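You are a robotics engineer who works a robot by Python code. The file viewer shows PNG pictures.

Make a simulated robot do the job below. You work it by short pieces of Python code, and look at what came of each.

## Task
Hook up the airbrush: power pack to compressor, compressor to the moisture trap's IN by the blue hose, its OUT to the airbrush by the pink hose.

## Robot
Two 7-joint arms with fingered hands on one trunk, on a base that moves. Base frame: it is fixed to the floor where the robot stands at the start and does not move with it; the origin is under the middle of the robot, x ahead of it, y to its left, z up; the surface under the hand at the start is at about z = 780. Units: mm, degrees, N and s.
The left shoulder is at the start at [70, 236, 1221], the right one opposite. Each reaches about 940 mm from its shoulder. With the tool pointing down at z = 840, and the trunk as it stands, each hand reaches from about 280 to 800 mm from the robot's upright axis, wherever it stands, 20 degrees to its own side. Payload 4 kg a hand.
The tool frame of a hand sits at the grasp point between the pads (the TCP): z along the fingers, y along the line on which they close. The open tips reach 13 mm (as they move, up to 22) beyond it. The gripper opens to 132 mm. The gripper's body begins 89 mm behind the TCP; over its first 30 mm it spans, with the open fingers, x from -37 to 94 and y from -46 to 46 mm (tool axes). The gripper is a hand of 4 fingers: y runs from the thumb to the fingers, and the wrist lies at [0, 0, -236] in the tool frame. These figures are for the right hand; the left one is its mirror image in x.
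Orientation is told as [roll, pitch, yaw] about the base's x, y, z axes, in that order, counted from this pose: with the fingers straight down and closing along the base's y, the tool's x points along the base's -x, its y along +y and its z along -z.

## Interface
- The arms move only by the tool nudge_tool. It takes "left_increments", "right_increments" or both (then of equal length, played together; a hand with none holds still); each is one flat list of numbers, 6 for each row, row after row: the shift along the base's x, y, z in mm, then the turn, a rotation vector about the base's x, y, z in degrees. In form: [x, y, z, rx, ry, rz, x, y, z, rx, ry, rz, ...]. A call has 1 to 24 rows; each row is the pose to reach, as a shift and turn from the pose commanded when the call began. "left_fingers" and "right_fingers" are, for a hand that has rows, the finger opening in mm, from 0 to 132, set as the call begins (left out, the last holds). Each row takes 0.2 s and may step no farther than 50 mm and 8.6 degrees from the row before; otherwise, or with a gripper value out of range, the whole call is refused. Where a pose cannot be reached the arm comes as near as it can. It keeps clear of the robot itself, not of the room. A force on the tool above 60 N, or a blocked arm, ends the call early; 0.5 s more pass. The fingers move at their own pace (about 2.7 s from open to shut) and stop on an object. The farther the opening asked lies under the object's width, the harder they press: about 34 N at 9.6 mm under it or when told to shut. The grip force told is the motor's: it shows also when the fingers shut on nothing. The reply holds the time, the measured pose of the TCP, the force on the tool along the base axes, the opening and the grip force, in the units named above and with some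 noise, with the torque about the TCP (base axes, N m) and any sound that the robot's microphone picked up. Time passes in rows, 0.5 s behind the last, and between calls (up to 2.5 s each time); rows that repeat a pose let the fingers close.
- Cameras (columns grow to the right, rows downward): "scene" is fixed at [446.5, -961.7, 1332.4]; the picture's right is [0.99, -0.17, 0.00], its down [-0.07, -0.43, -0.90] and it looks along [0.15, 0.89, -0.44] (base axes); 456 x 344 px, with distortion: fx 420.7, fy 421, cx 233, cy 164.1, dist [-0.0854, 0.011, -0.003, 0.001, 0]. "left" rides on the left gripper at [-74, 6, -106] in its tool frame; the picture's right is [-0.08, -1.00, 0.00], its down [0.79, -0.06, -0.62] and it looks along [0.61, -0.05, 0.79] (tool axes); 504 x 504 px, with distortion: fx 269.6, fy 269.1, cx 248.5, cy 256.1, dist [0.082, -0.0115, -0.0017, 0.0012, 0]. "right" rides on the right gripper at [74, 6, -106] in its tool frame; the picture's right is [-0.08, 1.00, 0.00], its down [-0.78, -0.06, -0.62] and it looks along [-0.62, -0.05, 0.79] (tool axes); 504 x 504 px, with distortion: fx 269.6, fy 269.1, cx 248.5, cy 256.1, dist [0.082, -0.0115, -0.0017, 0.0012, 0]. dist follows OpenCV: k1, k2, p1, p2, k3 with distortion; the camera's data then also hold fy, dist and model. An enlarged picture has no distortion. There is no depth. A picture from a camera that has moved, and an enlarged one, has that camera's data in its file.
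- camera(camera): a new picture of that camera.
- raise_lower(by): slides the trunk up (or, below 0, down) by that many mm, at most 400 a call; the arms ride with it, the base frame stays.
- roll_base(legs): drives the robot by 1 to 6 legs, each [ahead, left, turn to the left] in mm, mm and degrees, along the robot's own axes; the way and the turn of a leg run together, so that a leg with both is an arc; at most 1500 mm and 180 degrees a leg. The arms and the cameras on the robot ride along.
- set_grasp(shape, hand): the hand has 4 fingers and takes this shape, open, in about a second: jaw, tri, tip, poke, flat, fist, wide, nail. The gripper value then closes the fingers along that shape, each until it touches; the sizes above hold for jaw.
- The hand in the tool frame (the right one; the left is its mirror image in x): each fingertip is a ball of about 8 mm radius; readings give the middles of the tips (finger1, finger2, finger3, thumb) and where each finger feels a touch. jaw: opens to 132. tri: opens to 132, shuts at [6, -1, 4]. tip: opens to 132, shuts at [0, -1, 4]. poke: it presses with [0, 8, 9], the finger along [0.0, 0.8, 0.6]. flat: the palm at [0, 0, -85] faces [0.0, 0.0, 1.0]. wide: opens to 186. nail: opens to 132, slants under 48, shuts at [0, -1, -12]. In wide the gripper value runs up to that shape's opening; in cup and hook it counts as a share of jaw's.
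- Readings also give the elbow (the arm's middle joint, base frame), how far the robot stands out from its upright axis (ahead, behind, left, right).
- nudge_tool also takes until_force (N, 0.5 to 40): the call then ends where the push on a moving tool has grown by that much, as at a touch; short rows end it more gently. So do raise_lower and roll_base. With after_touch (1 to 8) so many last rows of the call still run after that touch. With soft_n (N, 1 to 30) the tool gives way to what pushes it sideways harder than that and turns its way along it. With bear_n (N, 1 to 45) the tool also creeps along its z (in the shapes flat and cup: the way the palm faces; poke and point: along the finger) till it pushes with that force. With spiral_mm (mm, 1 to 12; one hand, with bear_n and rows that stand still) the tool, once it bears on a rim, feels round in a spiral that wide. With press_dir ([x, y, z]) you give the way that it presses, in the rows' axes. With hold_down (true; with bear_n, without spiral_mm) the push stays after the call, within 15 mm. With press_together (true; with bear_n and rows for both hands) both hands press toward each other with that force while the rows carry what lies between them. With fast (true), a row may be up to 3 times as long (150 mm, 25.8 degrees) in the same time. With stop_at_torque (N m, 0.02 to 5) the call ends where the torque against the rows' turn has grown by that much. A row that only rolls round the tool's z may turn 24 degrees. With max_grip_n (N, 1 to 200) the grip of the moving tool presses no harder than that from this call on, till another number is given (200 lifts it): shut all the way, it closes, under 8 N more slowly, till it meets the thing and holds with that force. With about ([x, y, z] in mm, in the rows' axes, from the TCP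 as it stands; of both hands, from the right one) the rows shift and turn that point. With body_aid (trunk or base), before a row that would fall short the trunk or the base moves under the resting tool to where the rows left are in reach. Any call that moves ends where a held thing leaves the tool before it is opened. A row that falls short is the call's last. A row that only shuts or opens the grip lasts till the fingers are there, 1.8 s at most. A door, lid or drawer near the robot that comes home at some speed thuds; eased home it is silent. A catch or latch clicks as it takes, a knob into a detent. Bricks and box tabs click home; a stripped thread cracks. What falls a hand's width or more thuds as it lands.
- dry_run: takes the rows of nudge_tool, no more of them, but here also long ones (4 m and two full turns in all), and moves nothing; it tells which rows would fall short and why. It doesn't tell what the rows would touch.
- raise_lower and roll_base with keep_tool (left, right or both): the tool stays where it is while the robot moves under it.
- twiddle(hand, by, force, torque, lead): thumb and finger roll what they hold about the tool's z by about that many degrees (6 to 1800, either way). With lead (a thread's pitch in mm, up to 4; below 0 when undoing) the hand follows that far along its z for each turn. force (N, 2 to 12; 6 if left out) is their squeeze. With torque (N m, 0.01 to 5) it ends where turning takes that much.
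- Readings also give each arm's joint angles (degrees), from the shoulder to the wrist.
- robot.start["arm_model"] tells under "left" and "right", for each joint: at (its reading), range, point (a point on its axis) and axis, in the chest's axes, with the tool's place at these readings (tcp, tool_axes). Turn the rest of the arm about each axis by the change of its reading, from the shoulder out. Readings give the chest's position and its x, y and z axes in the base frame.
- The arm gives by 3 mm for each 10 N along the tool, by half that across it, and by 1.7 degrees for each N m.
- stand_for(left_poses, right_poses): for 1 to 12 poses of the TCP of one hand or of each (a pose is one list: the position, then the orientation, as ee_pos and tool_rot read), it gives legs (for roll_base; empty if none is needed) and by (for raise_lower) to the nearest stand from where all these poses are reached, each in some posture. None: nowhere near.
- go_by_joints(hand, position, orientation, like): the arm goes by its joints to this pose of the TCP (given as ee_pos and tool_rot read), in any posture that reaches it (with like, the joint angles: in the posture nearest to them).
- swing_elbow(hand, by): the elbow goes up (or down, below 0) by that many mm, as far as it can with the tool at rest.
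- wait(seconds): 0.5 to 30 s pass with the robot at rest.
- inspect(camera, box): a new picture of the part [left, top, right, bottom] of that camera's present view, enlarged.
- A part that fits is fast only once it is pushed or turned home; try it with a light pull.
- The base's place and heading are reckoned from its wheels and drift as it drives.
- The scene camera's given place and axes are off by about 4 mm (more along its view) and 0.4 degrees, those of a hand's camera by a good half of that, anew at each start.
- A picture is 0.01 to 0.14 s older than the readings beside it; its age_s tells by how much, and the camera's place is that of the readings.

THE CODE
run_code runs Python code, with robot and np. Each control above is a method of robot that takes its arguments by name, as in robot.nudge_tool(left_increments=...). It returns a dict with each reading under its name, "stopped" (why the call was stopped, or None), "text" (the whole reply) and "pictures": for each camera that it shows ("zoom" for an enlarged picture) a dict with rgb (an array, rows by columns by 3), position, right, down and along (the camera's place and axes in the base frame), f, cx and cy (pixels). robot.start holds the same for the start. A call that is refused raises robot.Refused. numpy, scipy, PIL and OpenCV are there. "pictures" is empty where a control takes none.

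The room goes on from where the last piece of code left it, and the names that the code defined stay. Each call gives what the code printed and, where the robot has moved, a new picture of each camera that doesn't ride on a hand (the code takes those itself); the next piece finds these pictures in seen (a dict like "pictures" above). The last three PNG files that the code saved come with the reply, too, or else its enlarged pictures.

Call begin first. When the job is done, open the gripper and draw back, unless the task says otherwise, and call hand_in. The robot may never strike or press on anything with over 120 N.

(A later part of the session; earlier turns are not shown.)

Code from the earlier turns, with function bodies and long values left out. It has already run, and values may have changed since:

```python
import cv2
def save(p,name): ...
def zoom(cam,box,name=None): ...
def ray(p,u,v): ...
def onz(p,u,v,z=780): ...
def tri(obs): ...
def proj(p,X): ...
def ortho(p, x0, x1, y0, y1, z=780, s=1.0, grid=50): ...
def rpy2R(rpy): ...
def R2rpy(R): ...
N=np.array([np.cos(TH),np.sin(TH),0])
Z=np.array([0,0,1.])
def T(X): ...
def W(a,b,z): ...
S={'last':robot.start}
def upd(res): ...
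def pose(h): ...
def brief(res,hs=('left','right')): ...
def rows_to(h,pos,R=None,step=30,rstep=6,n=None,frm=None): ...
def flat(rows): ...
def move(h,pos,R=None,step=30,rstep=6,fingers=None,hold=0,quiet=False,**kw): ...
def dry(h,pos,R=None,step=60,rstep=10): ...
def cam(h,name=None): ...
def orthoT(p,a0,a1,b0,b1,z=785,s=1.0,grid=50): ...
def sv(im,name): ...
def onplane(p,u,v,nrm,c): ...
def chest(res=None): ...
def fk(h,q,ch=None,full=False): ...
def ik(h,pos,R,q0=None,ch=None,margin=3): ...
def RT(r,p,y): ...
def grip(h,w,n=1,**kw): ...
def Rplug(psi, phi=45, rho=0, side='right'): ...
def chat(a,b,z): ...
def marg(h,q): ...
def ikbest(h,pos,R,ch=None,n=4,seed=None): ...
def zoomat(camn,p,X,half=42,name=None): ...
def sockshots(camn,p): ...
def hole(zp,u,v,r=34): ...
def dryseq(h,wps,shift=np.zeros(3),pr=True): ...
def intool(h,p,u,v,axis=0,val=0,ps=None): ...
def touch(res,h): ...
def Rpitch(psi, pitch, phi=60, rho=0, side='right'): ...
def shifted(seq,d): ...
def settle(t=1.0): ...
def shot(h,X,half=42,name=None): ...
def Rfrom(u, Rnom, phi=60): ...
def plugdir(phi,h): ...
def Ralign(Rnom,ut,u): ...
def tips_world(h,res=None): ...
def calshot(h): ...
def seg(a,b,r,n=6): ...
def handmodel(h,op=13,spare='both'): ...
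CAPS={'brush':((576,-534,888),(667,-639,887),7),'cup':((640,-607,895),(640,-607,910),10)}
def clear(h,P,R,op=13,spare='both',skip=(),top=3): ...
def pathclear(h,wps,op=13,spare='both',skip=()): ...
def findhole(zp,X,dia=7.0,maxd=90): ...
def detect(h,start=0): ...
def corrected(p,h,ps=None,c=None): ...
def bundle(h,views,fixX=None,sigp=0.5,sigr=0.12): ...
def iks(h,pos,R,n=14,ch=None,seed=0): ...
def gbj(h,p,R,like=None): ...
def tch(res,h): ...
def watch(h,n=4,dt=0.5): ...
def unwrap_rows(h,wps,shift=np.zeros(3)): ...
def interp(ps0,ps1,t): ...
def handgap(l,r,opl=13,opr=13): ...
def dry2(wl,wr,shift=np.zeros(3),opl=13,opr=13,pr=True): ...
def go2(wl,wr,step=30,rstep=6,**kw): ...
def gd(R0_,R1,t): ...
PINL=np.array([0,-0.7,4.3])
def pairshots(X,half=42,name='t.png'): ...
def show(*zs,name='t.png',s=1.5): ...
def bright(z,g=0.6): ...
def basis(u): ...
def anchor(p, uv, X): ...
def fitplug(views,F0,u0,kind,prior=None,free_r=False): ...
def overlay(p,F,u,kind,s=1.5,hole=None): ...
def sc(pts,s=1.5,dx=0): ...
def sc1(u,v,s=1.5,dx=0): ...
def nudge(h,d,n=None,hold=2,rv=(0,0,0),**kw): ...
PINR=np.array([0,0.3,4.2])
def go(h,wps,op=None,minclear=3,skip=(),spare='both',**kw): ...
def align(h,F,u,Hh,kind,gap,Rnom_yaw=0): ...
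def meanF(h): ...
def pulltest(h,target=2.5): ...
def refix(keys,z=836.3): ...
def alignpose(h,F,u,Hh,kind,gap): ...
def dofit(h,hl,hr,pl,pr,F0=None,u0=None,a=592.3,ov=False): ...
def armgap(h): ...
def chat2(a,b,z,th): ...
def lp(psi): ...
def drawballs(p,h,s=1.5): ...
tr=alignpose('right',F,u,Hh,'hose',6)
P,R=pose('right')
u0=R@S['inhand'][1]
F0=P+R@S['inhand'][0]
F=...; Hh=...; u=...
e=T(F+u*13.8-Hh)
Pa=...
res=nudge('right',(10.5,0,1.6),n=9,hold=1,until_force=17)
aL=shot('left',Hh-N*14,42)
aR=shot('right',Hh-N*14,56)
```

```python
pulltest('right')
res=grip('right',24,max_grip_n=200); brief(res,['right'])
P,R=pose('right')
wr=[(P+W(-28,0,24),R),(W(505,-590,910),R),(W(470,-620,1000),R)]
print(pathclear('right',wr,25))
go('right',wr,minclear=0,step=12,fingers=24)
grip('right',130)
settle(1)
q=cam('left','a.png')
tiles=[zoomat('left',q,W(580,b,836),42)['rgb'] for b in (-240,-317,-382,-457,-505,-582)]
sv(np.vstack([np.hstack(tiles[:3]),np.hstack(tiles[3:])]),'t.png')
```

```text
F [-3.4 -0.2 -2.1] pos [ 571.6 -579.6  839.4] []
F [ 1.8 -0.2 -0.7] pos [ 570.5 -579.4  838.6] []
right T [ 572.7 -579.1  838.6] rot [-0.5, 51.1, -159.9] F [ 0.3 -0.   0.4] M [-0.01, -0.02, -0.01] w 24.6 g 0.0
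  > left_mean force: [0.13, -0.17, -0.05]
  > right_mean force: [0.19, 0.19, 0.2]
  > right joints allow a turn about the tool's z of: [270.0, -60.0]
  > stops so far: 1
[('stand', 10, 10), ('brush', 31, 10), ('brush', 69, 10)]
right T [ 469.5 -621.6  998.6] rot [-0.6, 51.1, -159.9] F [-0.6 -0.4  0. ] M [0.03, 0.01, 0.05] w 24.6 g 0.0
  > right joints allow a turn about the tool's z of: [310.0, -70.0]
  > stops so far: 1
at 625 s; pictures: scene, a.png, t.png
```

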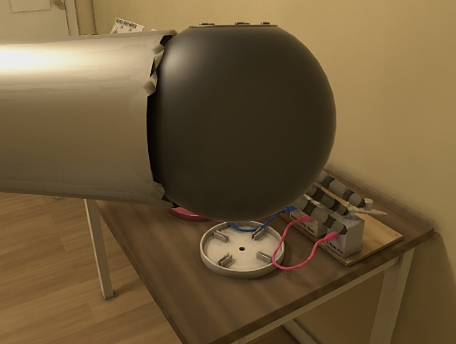

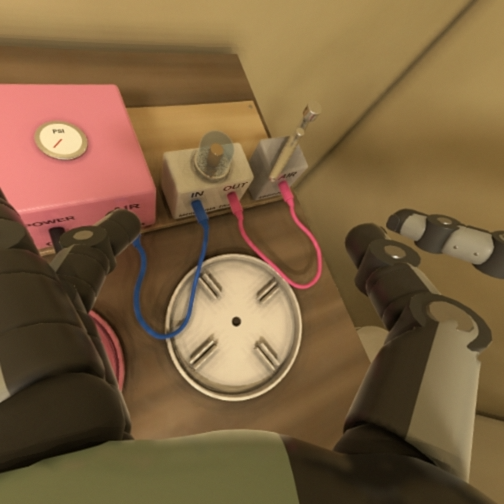

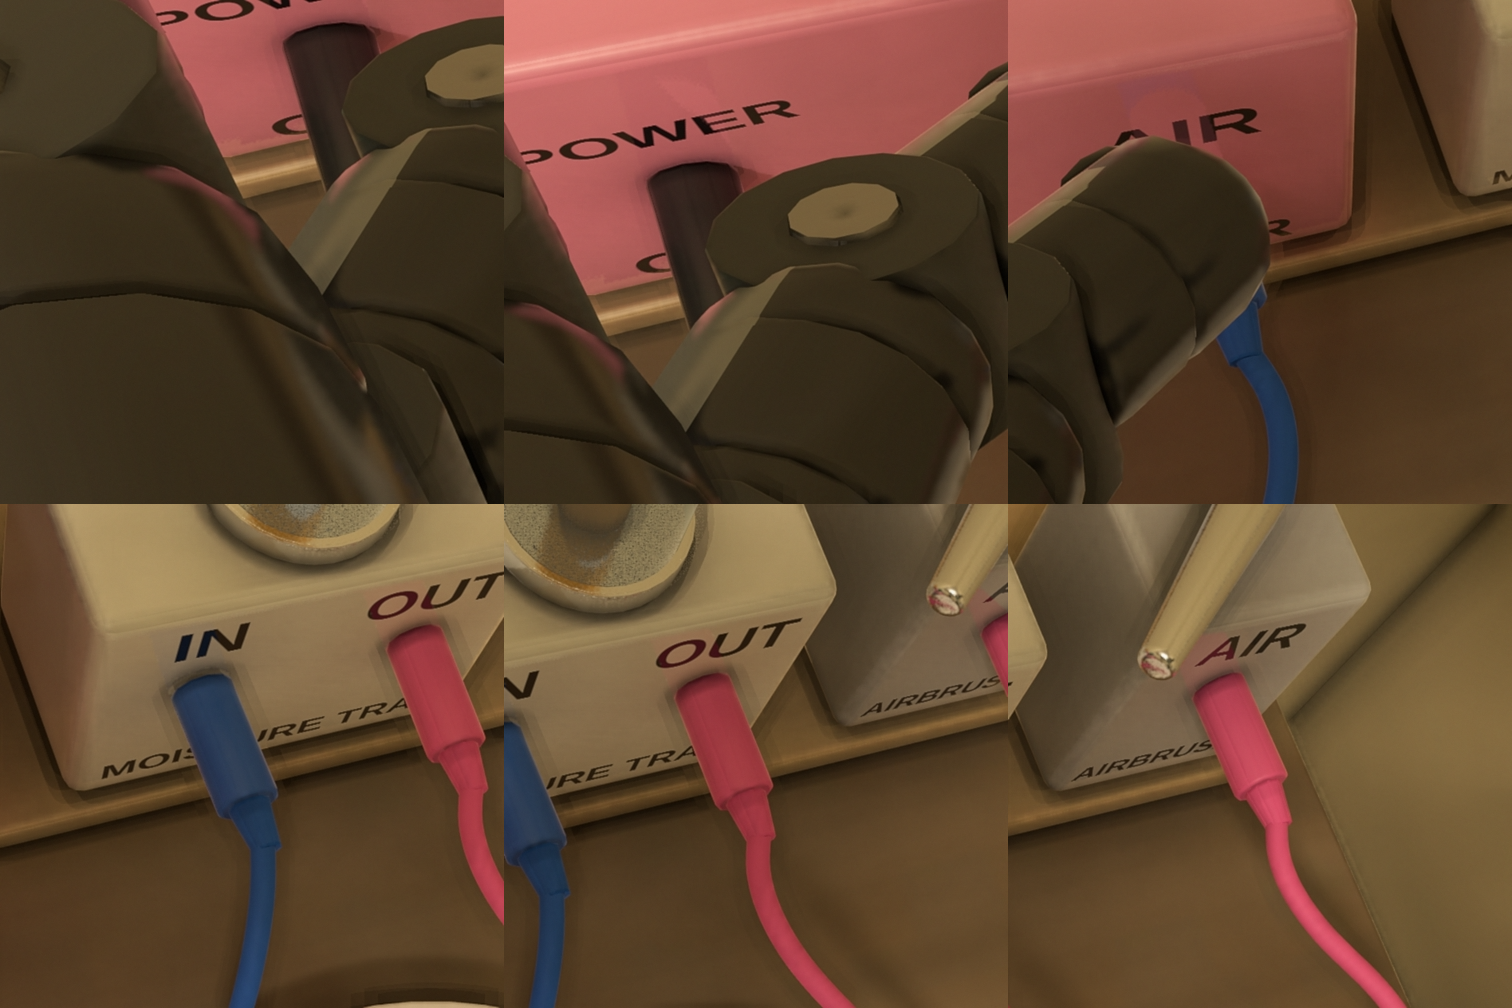

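```python
go('right',[(W(400,-740,1060),Rplug(-20,45))])
Rv=Rplug(0,38,0,'left'); tiles=[]; VZ=[]
for b0,bs in [(-290,(-240,-317)),(-420,(-382,-457)),(-535,(-505,-582))]:
    go('left',[(W(585,b0,985 if b0!=-290 else 1000),Rv)],fingers=130,op=130,quiet=True) if False else go('left',[(W(585,b0,990),Rv)],fingers=130,op=130)
    settle(0.6); q=cam('left')
    for b in bs:
        zz=zoomat('left',q,W(585,b,836),42); VZ.append(zz); tiles.append(cv2.resize(bright(zz,0.7)[126:378,126:378],(504,504),interpolation=cv2.INTER_CUBIC))
sv(np.vstack([np.hstack(tiles[:3]),np.hstack(tiles[3:])]),'t.png')
```

```text
right T [ 400.2 -738.  1059.2] rot [0.1, 45.1, -177.3] F [-0.5  0.8 -0.6] M [0.05, 0.02, 0.01] w 130.8 g 0.0
  > right joints allow a turn about the tool's z of: [260.0, -90.0]
  > stops so far: 1
left T [ 583.9 -288.2  988.7] rot [0.2, -38.2, 22.1] F [-0.5  0.3  0.6] M [-0.02, 0.01, -0.01] w 129.9 g 0.0
  > left joints allow a turn about the tool's z of: [50.0, -300.0]
  > stops so far: 1
left T [ 587.7 -421.8  991.9] rot [0.3, -38.1, 22.2] F [-0.7 -1.1  0.1] M [0.01, 0.0, -0.01] w 129.9 g 0.0
  > left joints allow a turn about the tool's z of: [80.0, -290.0]
  > stops so far: 1
left T [ 586.2 -535.7  987.7] rot [0.4, -38.2, 22.8] F [-0.1  0.6 -0.6] M [-0.02, 0.02, -0.01] w 129.9 g 0.0
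  > left joints allow a turn about the tool's z of: [90.0, -360.0]
  > stops so far: 1
at 633 s; pictures: scene, t.png
```

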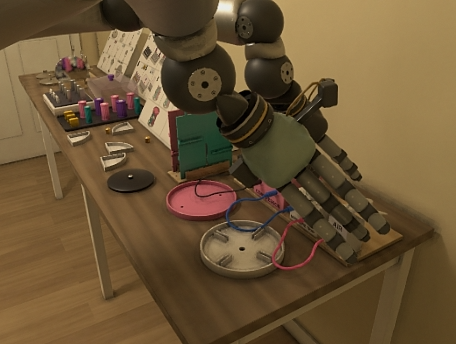

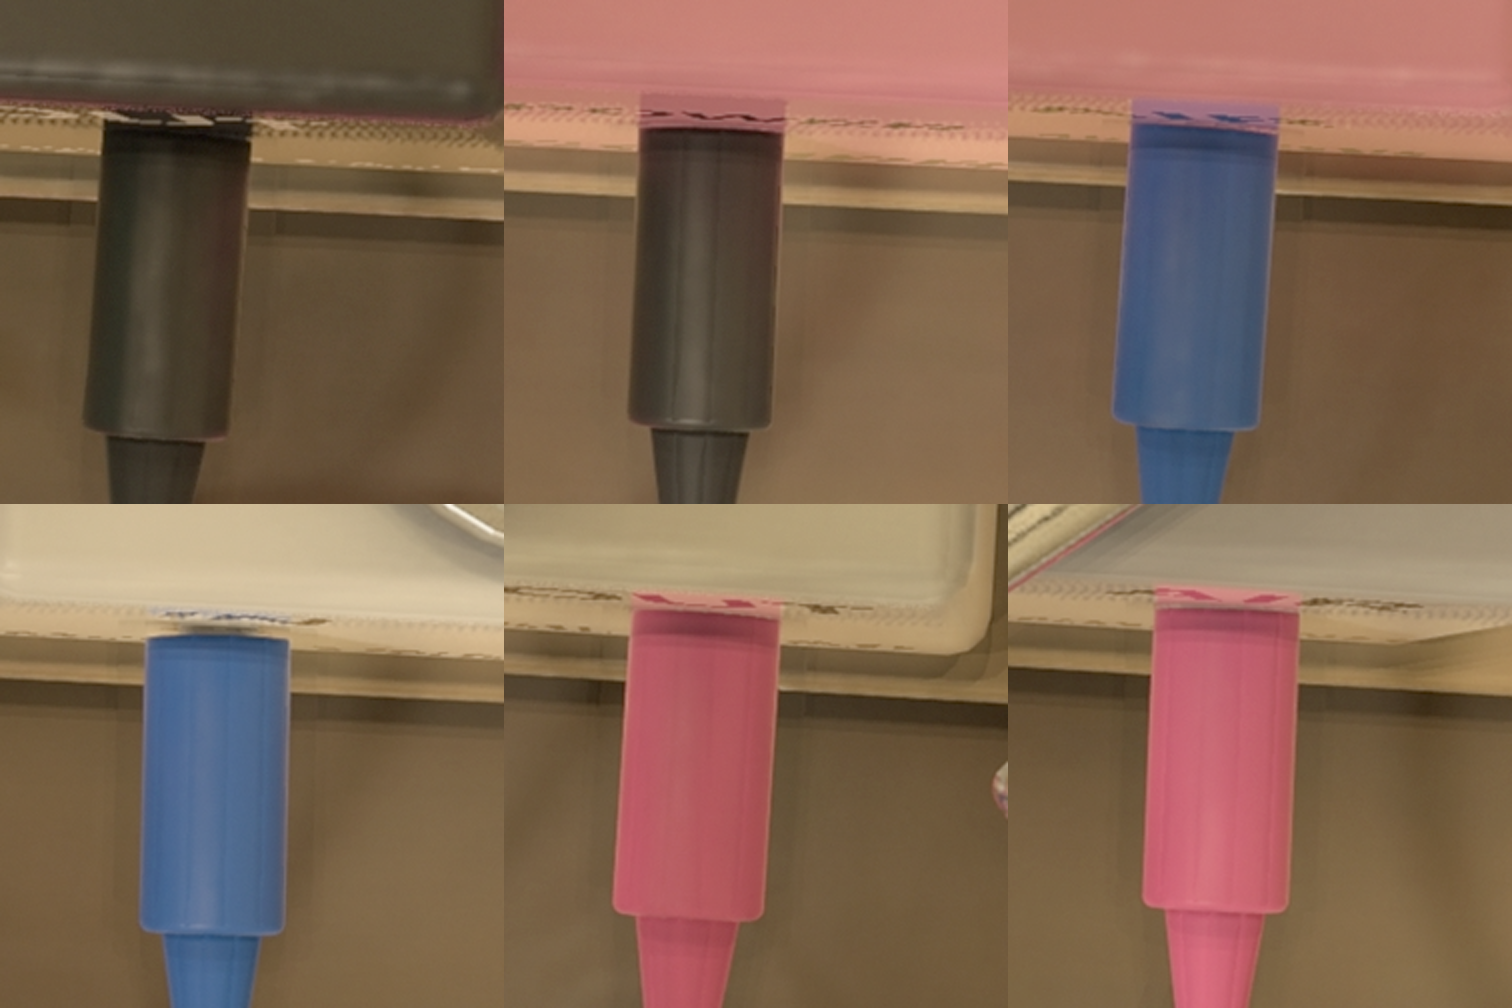

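```python
CAPS['plug6']=((592,-582,836),(557,-582,836),6.5); CAPS['hose5']=((557,-505,836),(480,-520,832),3.2)
# IN plug as the left camera sees it
zz=VZ[3]; print([T(onz(zz,126+u/2,126+(v-504)/2,837)) for u,v in [(217,636),(213,934),(210,1000)]])
Rp=Rplug(0,32,20,'left')
Cb=W(558,-454,835.5); Pp=Cb-Rp@PINL
print(clear('left',Pp,Rp,20,'both',skip=('plug4','hose4'),top=5),clear('left',Pp+N*5,Rp,10,'both',skip=('plug4','hose4'),top=5))
up=-Rp[:,2]
wl=[(W(520,-470,990),Rplug(0,35,10,'left')),(Pp+up*70,Rp),(Pp+up*22,Rp)]
print(dryseq('left',wl+[(Pp,Rp),(Pp+N*12,Rp)]))
grip('left',20)
go('left',wl,step=15,skip=('plug4','hose4'),minclear=2); settle(0.5)
zq=zoom('left',[168,140,328,300],'z1.png'); print(T(pose('left')[0]-Pp))
```

```text
[array([ 595.1, -452.6,  837. ]), array([ 568.9, -453.8,  837. ]), array([ 563. , -453.9,  837. ])]
[('hose5', 2, 14), ('plug5', 3, 13), ('comp', 5, 36), ('hose3', 8, 20), ('plug3', 8, 20)] [('comp', 0, 36), ('plug5', 3, 14), ('hose5', 4, 14), ('plug3', 5, 20), ('hose3', 6, 20)]
every row is in reach
True
left T [ 543.3 -461.3  856.5] rot [23.3, -29.5, 10.8] F [-0.3  0.4  0.9] M [0.02, 0.03, -0.02] w 20.5 g 0.1
  > left joints allow a turn about the tool's z of: [80.0, -290.0]
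  > stops so far: 1
[-13.1  -7.   17.3]
at 641 s; pictures: scene, z1.png
```

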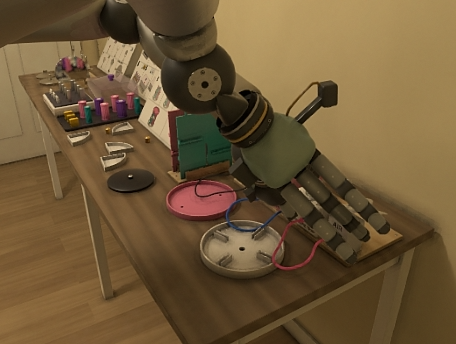

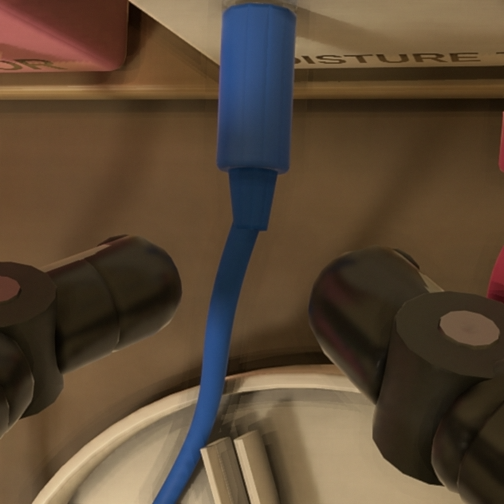

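```python
import inspect as _i
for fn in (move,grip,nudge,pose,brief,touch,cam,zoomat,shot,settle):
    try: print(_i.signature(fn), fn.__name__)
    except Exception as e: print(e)
p,R=pose('left')[:2] if isinstance(pose('left'),tuple) else (pose('left'),None)
print(T(p), T(Pp))
c=cam('left','l.png')
z=zoomat('left',c,W(575,-455,836),45)
```

```text
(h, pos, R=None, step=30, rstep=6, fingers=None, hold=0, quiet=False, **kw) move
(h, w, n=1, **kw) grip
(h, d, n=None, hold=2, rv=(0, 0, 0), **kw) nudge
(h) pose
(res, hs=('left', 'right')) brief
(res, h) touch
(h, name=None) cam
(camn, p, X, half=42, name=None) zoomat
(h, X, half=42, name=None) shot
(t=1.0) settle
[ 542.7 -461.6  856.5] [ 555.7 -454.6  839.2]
at 641 s; pictures: l.png
```

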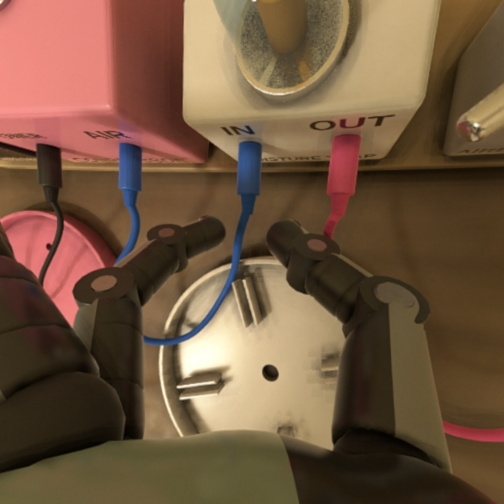

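```python
r=move('left',Pp,Rp,step=5,until_force=4,hold=2)
print(r['stopped']); print(T(pose('left')[0]))
touch(r,'left')
c=cam('left','l.png')
z=zoomat('left',c,W(570,-455,836),35,'z.png')
```

```text
left T [ 556.4 -455.7  839.7] rot [23.2, -30.0, 10.8] F [-0.1  0.1  0.7] M [-0.02, 0.0, -0.08] w 20.2 g 0.1
  > left_mean force: [-0.79, -0.23, 0.56]
  > right_mean force: [-0.29, -0.08, 0.23]
  > left joints allow a turn about the tool's z of: [80.0, -360.0]
  > stops so far: 1
None
[ 556.4 -455.7  839.7]
['left_fingertips: [[-23.1, 103.5, -11.8], [0.0, 18.6, 4.9], [22.7, 103.4, -13.1], [0.1, -20.0, 3.9]]']
at 643 s; pictures: scene, l.png, z.png
```

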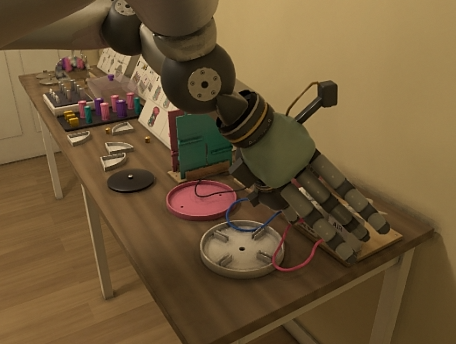

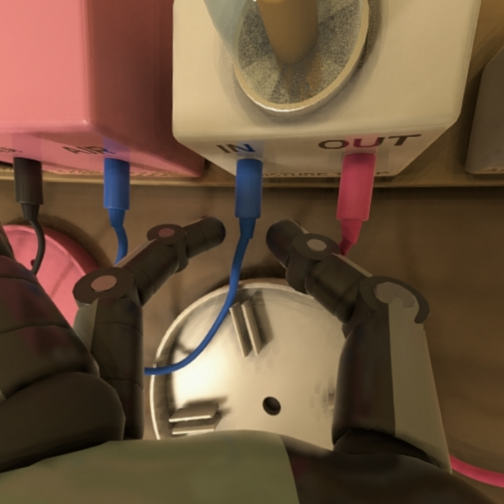

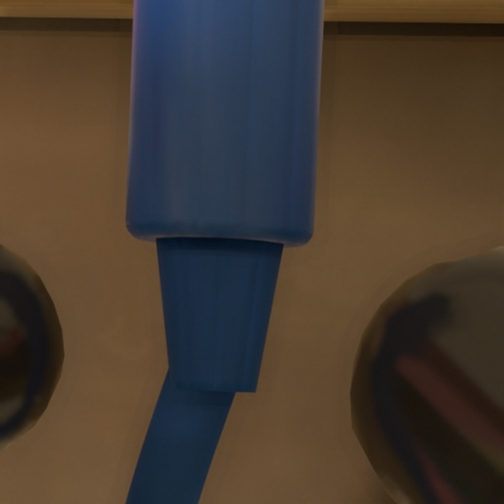

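```python
r=grip('left',8.5,n=3,max_grip_n=6)
brief(r,['left']); touch(r,'left')
c=cam('left','l.png')
z=zoomat('left',c,W(575,-455,836),35,'z.png')
```

```text
left T [ 555.9 -455.8  839.5] rot [23.1, -29.9, 10.3] F [ 0.5 -0.4 -0.2] M [0.0, 0.03, 0.0] w 7.8 g 2.5
  > left_mean force: [0.28, 0.08, 0.2]
  > left_touch: [-, [0.6, 3.0, 5.0], -, [0.3, -3.8, 3.2]]
  > right_mean force: [0.26, -0.02, -0.19]
  > left joints allow a turn about the tool's z of: [80.0, -360.0]
  > stops so far: 1
['left_fingertips: [[-22.8, 88.6, -1.7], [0.4, 10.4, 3.9], [23.5, 89.5, -2.2], [0.3, -12.1, 3.1]]', 'left_touch: [-, [0.6, 3.0, 5.0], -, [0.3, -3.8, 3.2]]']
at 645 s; pictures: scene, l.png, z.png
```

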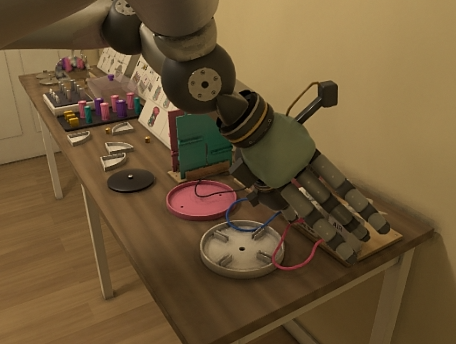

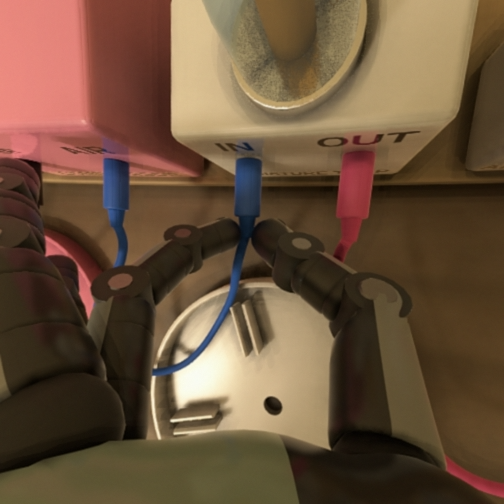

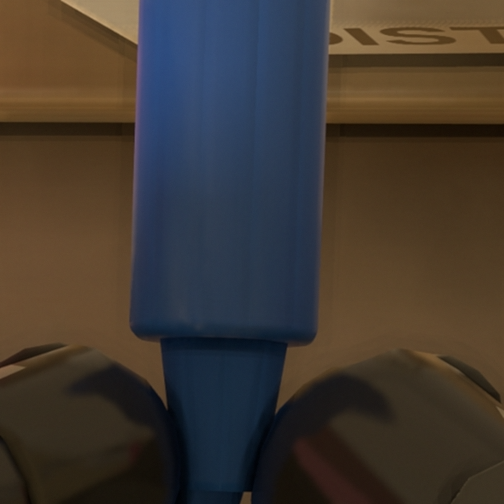

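```python
c0=cam('left'); z0=zoomat('left',c0,W(592,-456,836),22,'z0.png')
r=grip('left',7,n=2,max_grip_n=14)
brief(r,['left'])
r=nudge('left',(10,0,0),n=10,hold=0,until_force=12)
print(r['stopped']); touch(r,'left')
print([l for l in r['text'].split('\n') if 'sound' in l.lower() or 'snap' in l.lower() or 'click' in l.lower()])
r=robot.wait(seconds=0.6); brief(r,['left'])
c=cam('left','l.png')
z=zoomat('left',c,W(592,-456,836),22,'z.png')
```

```text
left T [ 556.4 -455.8  839.5] rot [23.1, -29.9, 10.3] F [-0.1  0.4  0.2] M [0.01, -0.02, 0.02] w 7.9 g 0.0
  > left_mean force: [-0.16, -0.23, 0.09]
  > right_mean force: [0.23, 0.15, 0.23]
  > left joints allow a turn about the tool's z of: [80.0, -360.0]
  > stops so far: 1
None
['left_fingertips: [[-22.4, 103.0, -11.5], [0.1, 13.0, 5.1], [22.9, 103.3, -11.8], [-0.8, -13.9, 4.5]]', 'left_touch: [-, [0.8, 7.4, 4.7], -, [1.7, -7.1, 6.1]]']
[]
left T [ 565.7 -456.   840.3] rot [23.0, -29.9, 10.2] F [-2.2  0.2  0.7] M [0.0, -0.01, 0.0] w 7.7 g 0.1
  > left_mean force: [-2.24, -1.4, -0.47]
  > left_touch: [-, [0.1, 7.3, 4.9], -, [0.7, -6.5, 6.2]]
  > right_mean force: [0.24, 0.0, 0.05]
  > stops so far: 1
at 649 s; pictures: scene, z0.png, l.png, z.png
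```

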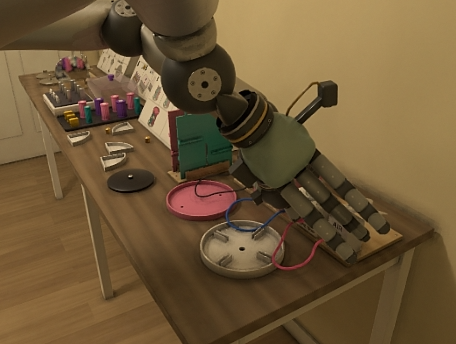

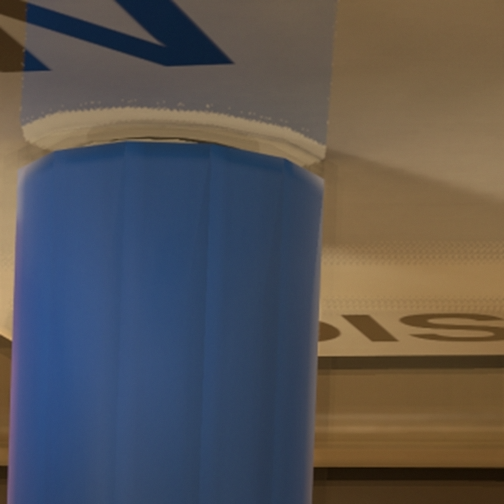

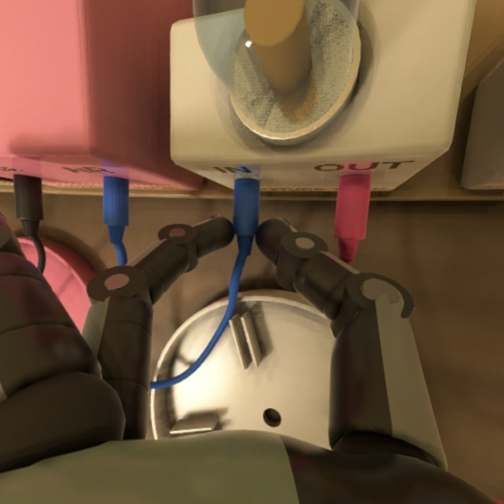

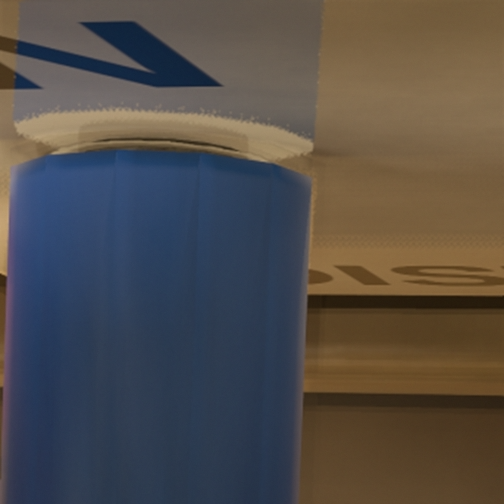

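```python
r=grip('left',16,n=3); brief(r,['left'])
r=nudge('left',(-6.5,0,-0.5),n=3,hold=2); 
r=grip('left',0,n=6,max_grip_n=14); brief(r,['left']); touch(r,'left')
c=cam('left','l.png')
z=zoomat('left',c,W(578,-455,836),35,'z.png')
```

```text
left T [ 566.5 -454.4  840.5] rot [23.1, -29.9, 10.3] F [ 0.7  0.3 -0.2] M [0.0, -0.01, 0.05] w 17.6 g 3.1
  > left_mean force: [-0.84, -0.16, 0.36]
  > left_touch: [-, [0.2, 7.3, 5.5], -, [1.6, -7.1, 4.4]]
  > right_mean force: [0.01, 0.03, 0.04]
  > left joints allow a turn about the tool's z of: [70.0, -360.0]
  > stops so far: 1
left T [ 559.9 -455.3  839.3] rot [23.1, -29.9, 10.3] F [-2.4 -1.   0.4] M [0.01, 0.01, 0.02] w 5.0 g 5.1
  > left_mean force: [-1.26, -0.51, 0.32]
  > left_touch: [-, [-3.8, 7.4, 7.4], -, [-2.1, -5.6, 6.3]]
  > right_mean force: [0.0, -0.05, 0.1]
  > left joints allow a turn about the tool's z of: [70.0, -360.0]
  > stops so far: 1
['left_fingertips: [[-22.9, 94.2, -5.1], [-1.0, 10.6, 5.4], [22.4, 93.2, -5.3], [0.2, -12.3, 2.8]]', 'left_touch: [-, [-3.8, 7.4, 7.4], -, [-2.1, -5.6, 6.3]]']
at 653 s; pictures: scene, l.png, z.png
```

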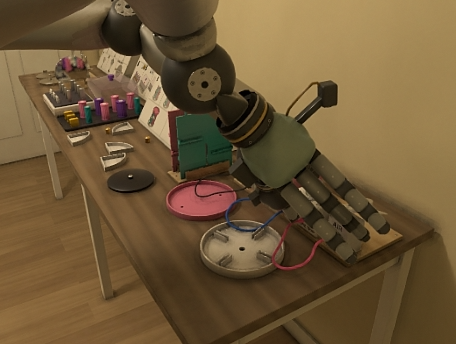

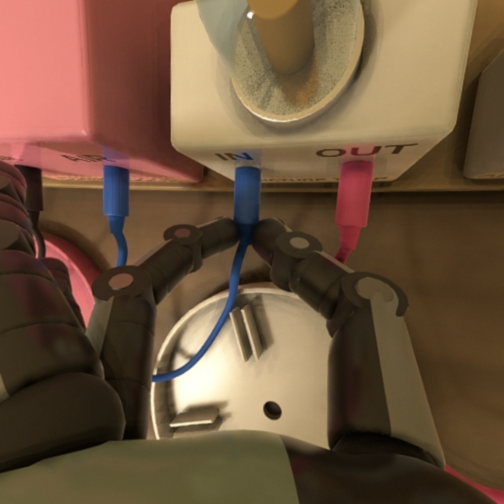

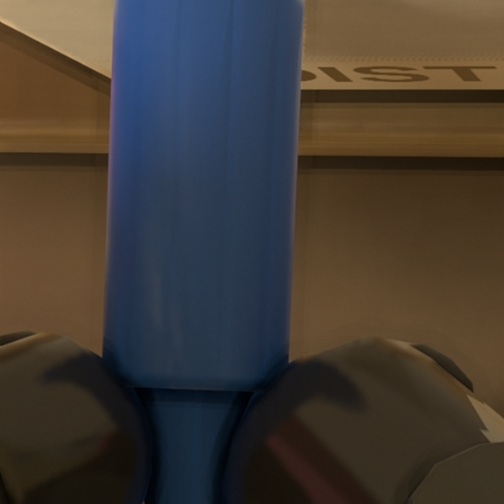

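```python
r=robot.wait(seconds=1.0); brief(r,['left']); touch(r,'left')
c0=cam('left'); z0=zoomat('left',c0,W(592,-456,836),22,'z0.png')
r=nudge('left',(6,0,0),n=6,hold=2,until_force=13)
print(r['stopped']); touch(r,'left')
print([l for l in r['text'].split('\n') if 'sound' in l.lower() or 'snap' in l.lower() or 'click' in l.lower()])
c=cam('left','l.png')
z=zoomat('left',c,W(592,-456,836),22,'z.png')
r=robot.wait(seconds=0.6); brief(r,['left'])
```

```text
left T [ 559.9 -455.2  839.3] rot [23.1, -29.9, 10.3] F [-2.1 -0.2  1.2] M [-0.02, 0.01, 0.04] w 5.1 g 5.6
  > left_mean force: [-2.18, -1.39, 0.14]
  > left_touch: [-, [-3.5, 6.9, 8.1], -, [-2.4, -5.6, 6.3]]
  > right_mean force: [-0.02, -0.01, -0.02]
  > stops so far: 1
['left_fingertips: [[-22.9, 94.2, -5.1], [-1.0, 10.6, 5.4], [22.7, 93.3, -5.0], [0.2, -12.3, 2.8]]', 'left_touch: [-, [-3.5, 6.9, 8.1], -, [-2.4, -5.6, 6.3]]']
None
['left_fingertips: [[-22.9, 94.2, -5.1], [-0.4, 11.4, 5.3], [22.7, 93.3, -5.0], [0.2, -12.3, 2.8]]', 'left_touch: [-, [-2.7, 6.9, 8.5], -, [-2.7, -6.0, 6.8]]']
[]
left T [ 561.7 -456.4  841.7] rot [23.3, -29.5, 10.1] F [-11.    0.6  -0.5] M [-0.01, 0.05, -0.01] w 5.1 g 4.9
  > left_mean force: [-9.68, -3.79, 0.61]
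  > left_touch: [-, [-2.6, 6.5, 7.6], -, [-3.3, -5.2, 7.0]]
  > right_mean force: [-0.3, 0.24, 0.15]
  > stops so far: 1
at 657 s; pictures: scene, z0.png, l.png, z.png
```

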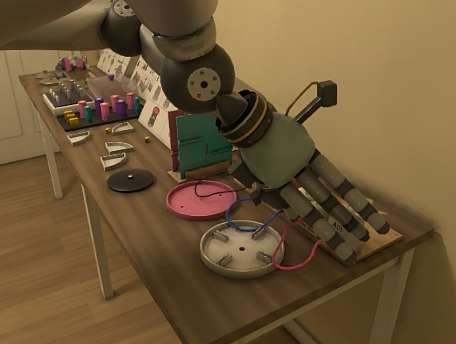

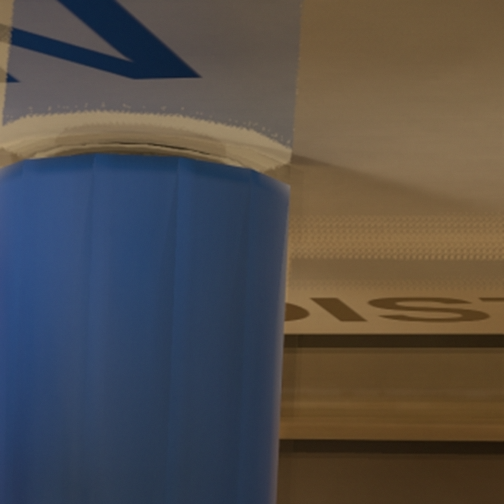

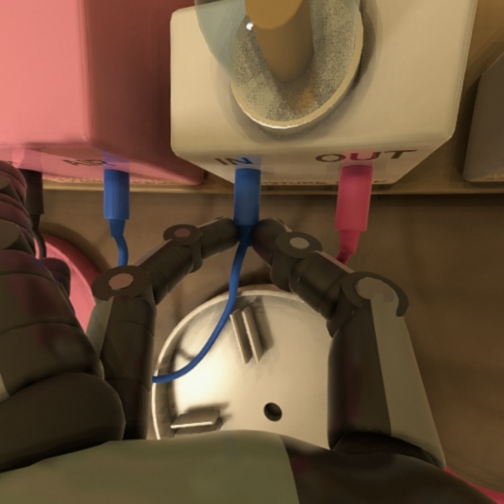

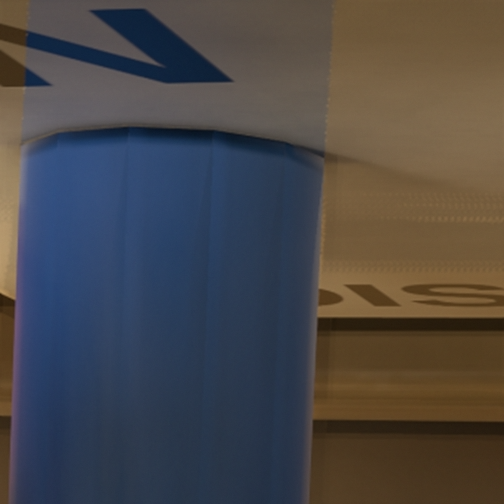

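```python
print(r['text'][-900:])
r=nudge('left',(-6,0,0),n=3,hold=2)
r=grip('left',20,n=5); brief(r,['left']); touch(r,'left')
c=cam('left','l.png')
z=zoomat('left',c,W(592,-456,836),22,'z.png')
```

```text
1, 4.3]]
left_touch: [-, [-2.6, 6.5, 7.6], -, [-3.3, -5.2, 7.0]]
left_joint angles: [90.5, -9.5, -127.3, 55.9, -69.3, -15.0, -106.6]
left_elbow: [392.0, -190.4, 1234.2]
right_ee_pos: [651.6, -529.1, 1059.8]
right_tool_rot: [0.1, 45.0, -177.2]
right_ft_force: [-0.5, 0.1, 0.5]
right_mean force: [-0.3, 0.24, 0.15]
right_ft_torque: [-0.01, 0.01, 0.01]
right_gripper_width: 130.8
right_grip_force: 0.0
right_shape: tip
right_fingertips: [[22.3, 102.8, -11.9], [-0.7, 72.6, 5.1], [-23.0, 103.2, -12.4], [-0.2, -75.3, 4.0]]
right_joint angles: [122.1, 44.2, -117.7, 129.2, -74.8, -30.4, -87.0]
right_elbow: [436.8, -805.8, 1378.0]
trunk travel left (down, up): [-727.0, 213.0]
robot x, y, heading: [27.9, -432.0, 13.5]
stands out: [726.0, 288.0, 300.0, 538.0]
chest position: [34.2, -432.0, 1246.2]
chest axes: [[0.9719, 0.2354, -0.0025], [-0.2354, 0.9719, 0.0015], [0.0027, -0.0008, 1.0]]
stops so far: 1
left T [ 560.5 -455.2  839.1] rot [23.2, -29.9, 10.2] F [0.3 1.3 0.2] M [-0.02, 0.0, -0.04] w 19.3 g 0.0
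  > left_mean force: [-0.25, 0.06, 0.13]
  > right_mean force: [0.22, 0.35, -0.32]
  > left joints allow a turn about the tool's z of: [70.0, -360.0]
  > stops so far: 1
['left_fingertips: [[-22.7, 101.9, -11.4], [-0.2, 18.3, 5.9], [22.7, 100.1, -10.1], [0.5, -19.9, 3.6]]']
at 660 s; pictures: scene, l.png, z.png
```

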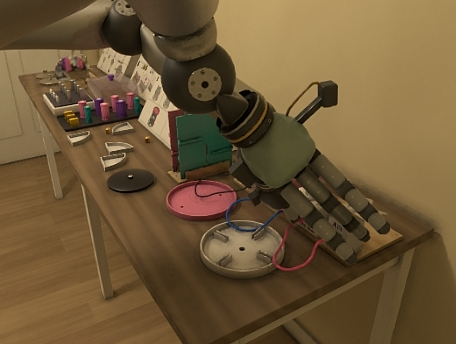

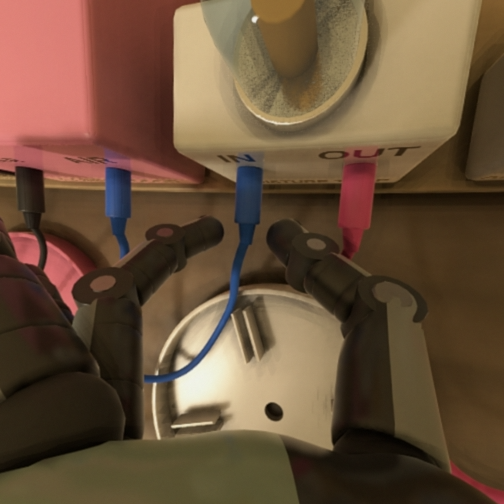

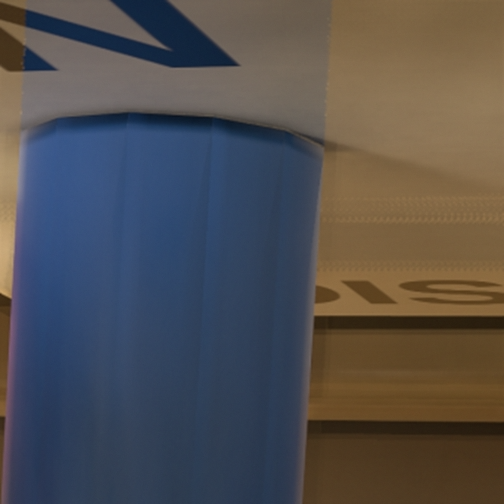

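```python
p,R=pose('left')
r=move('left',p-Rp[:,2]*70+Z*5,Rp,step=10,until_force=4); print(r['stopped'])
p,R=pose('left')
r=move('left',p+Z*90,Rp,step=25); print(r['stopped'])
c=cam('left','l.png')
print(pathclear if False else '')
import inspect as _i
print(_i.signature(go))
```

```text
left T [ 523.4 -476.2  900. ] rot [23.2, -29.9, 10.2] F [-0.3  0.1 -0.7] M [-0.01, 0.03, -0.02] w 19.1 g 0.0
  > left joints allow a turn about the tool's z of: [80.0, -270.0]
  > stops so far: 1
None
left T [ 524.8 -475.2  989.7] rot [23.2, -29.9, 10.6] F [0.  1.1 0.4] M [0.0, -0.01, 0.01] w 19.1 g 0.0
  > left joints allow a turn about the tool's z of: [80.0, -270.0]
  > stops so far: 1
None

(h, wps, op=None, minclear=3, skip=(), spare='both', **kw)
at 664 s; pictures: scene, l.png
```

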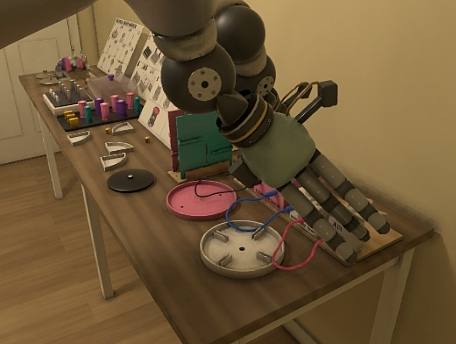

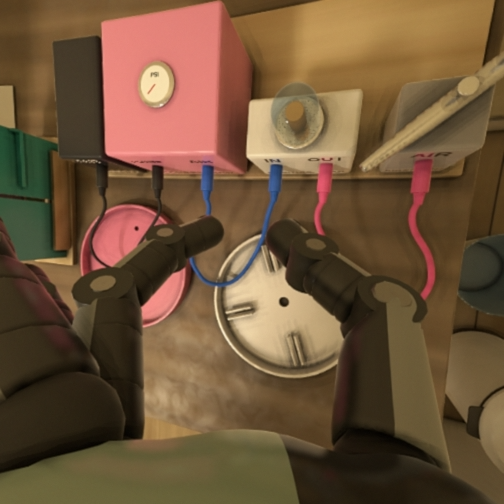

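```python
r=go('left',[(W(585,-420,990),Rplug(0,38,0,'left'))],op=20)
r=grip('left',130,n=10,max_grip_n=200); brief(r,['left'])
settle(0.8)
c=cam('left','l.png')
from PIL import Image
ims=[]
for b in (-240,-317,-382,-457,-505,-582):
    z=zoomat('left',c,W(592,b,836),21)
    rgb=z['rgb'] if isinstance(z,dict) else z
    ims.append(np.asarray(rgb))
print([i.shape for i in ims])
G=np.vstack([np.hstack(ims[:3]),np.hstack(ims[3:])])
Image.fromarray((255*(G/255.)**0.7).astype(np.uint8)).save('six.png')
```

```text
left T [ 582.5 -420.2  990.1] rot [-0.1, -38.0, 22.8] F [ 0.1 -0.8  0.1] M [-0.03, 0.0, 0.01] w 19.1 g 0.1
  > left joints allow a turn about the tool's z of: [90.0, -290.0]
  > stops so far: 1
left T [ 582.4 -420.3  990.2] rot [0.0, -38.0, 22.8] F [-0.2  0.4  0. ] M [-0.01, -0.03, 0.0] w 130.7 g 0.0
  > left_mean force: [-0.07, 0.01, 0.02]
  > right_mean force: [0.12, 0.09, 0.05]
  > left joints allow a turn about the tool's z of: [90.0, -290.0]
  > stops so far: 1
[(504, 504, 3), (504, 504, 3), (504, 504, 3), (504, 504, 3), (504, 504, 3), (504, 504, 3)]
at 671 s; pictures: scene, l.png, six.png
```

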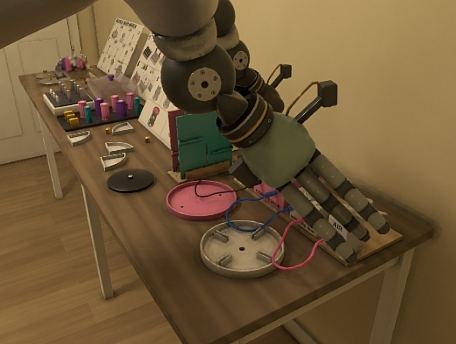

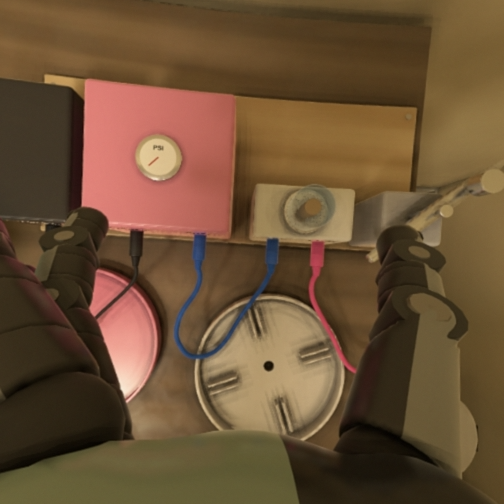

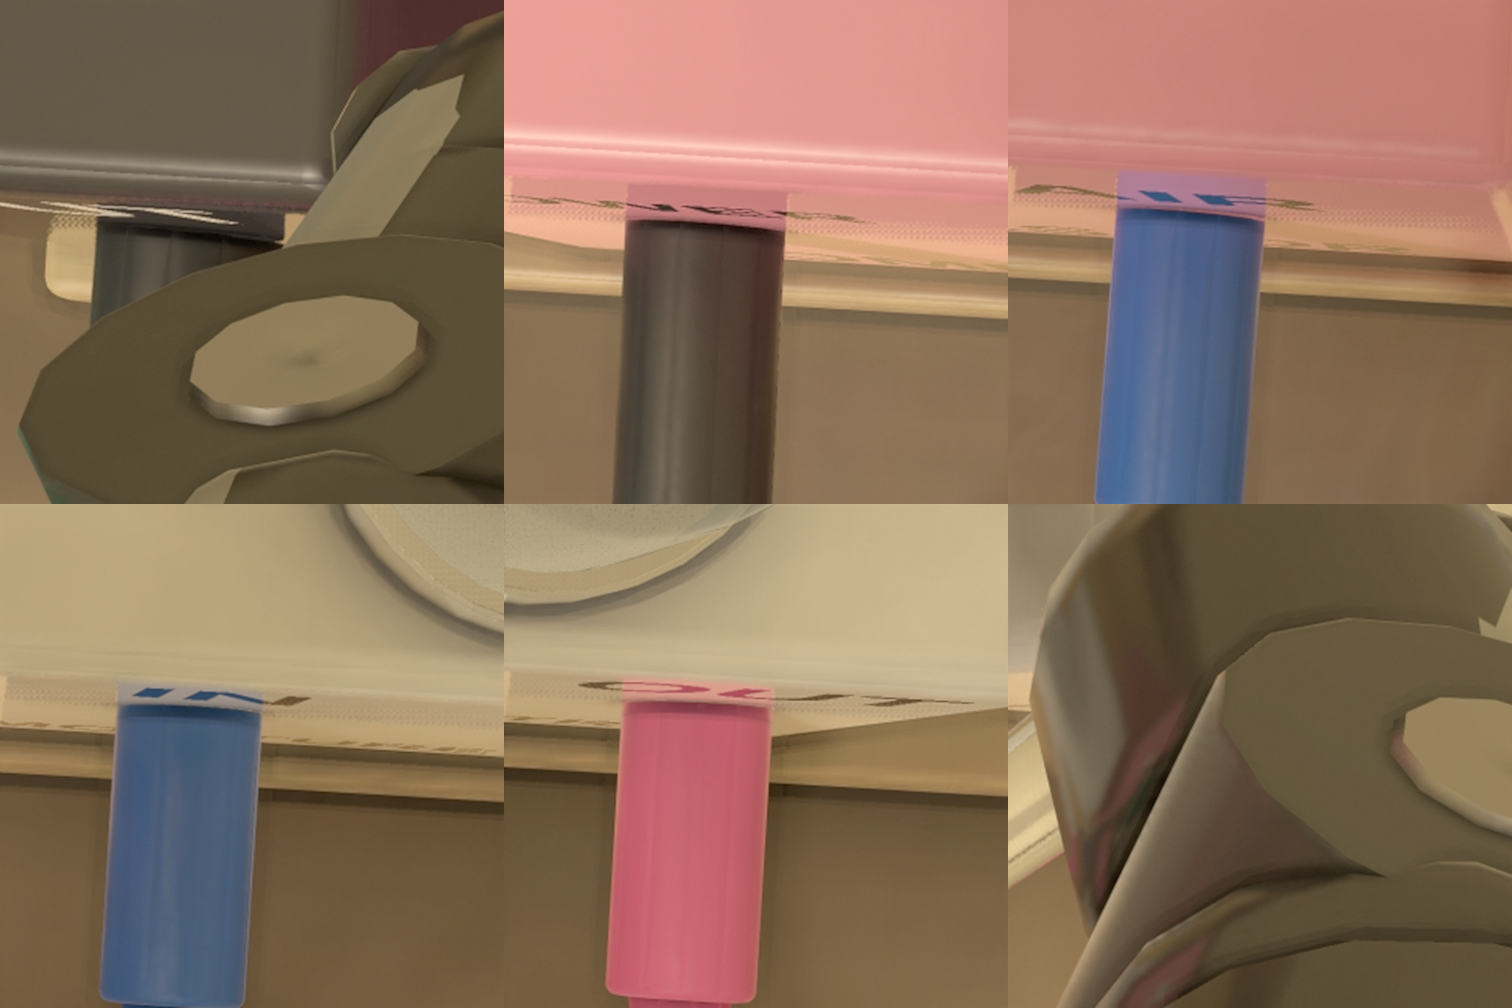

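```python
r=go('left',[(W(515,-440,1010),Rplug(0,38,0,'left'))],op=130)
settle(0.8)
c=cam('left','l.png')
ims=[]
for b in (-240,-317,-382,-457,-505,-582):
    z=zoomat('left',c,W(588,b,836),21)
    rgb=z['rgb'] if isinstance(z,dict) else z
    ims.append(np.asarray(rgb))
G=np.vstack([np.hstack(ims[:3]),np.hstack(ims[3:])])
Image.fromarray((255*(G/255.)**0.7).astype(np.uint8)).save('six.png')
```

```text
left T [ 513.8 -439.7 1009.6] rot [0.1, -38.1, 22.2] F [-0.3  1.3  0. ] M [-0.04, 0.02, -0.02] w 130.7 g 0.1
  > left joints allow a turn about the tool's z of: [100.0, -260.0]
  > stops so far: 1
at 672 s; pictures: scene, l.png, six.png
```

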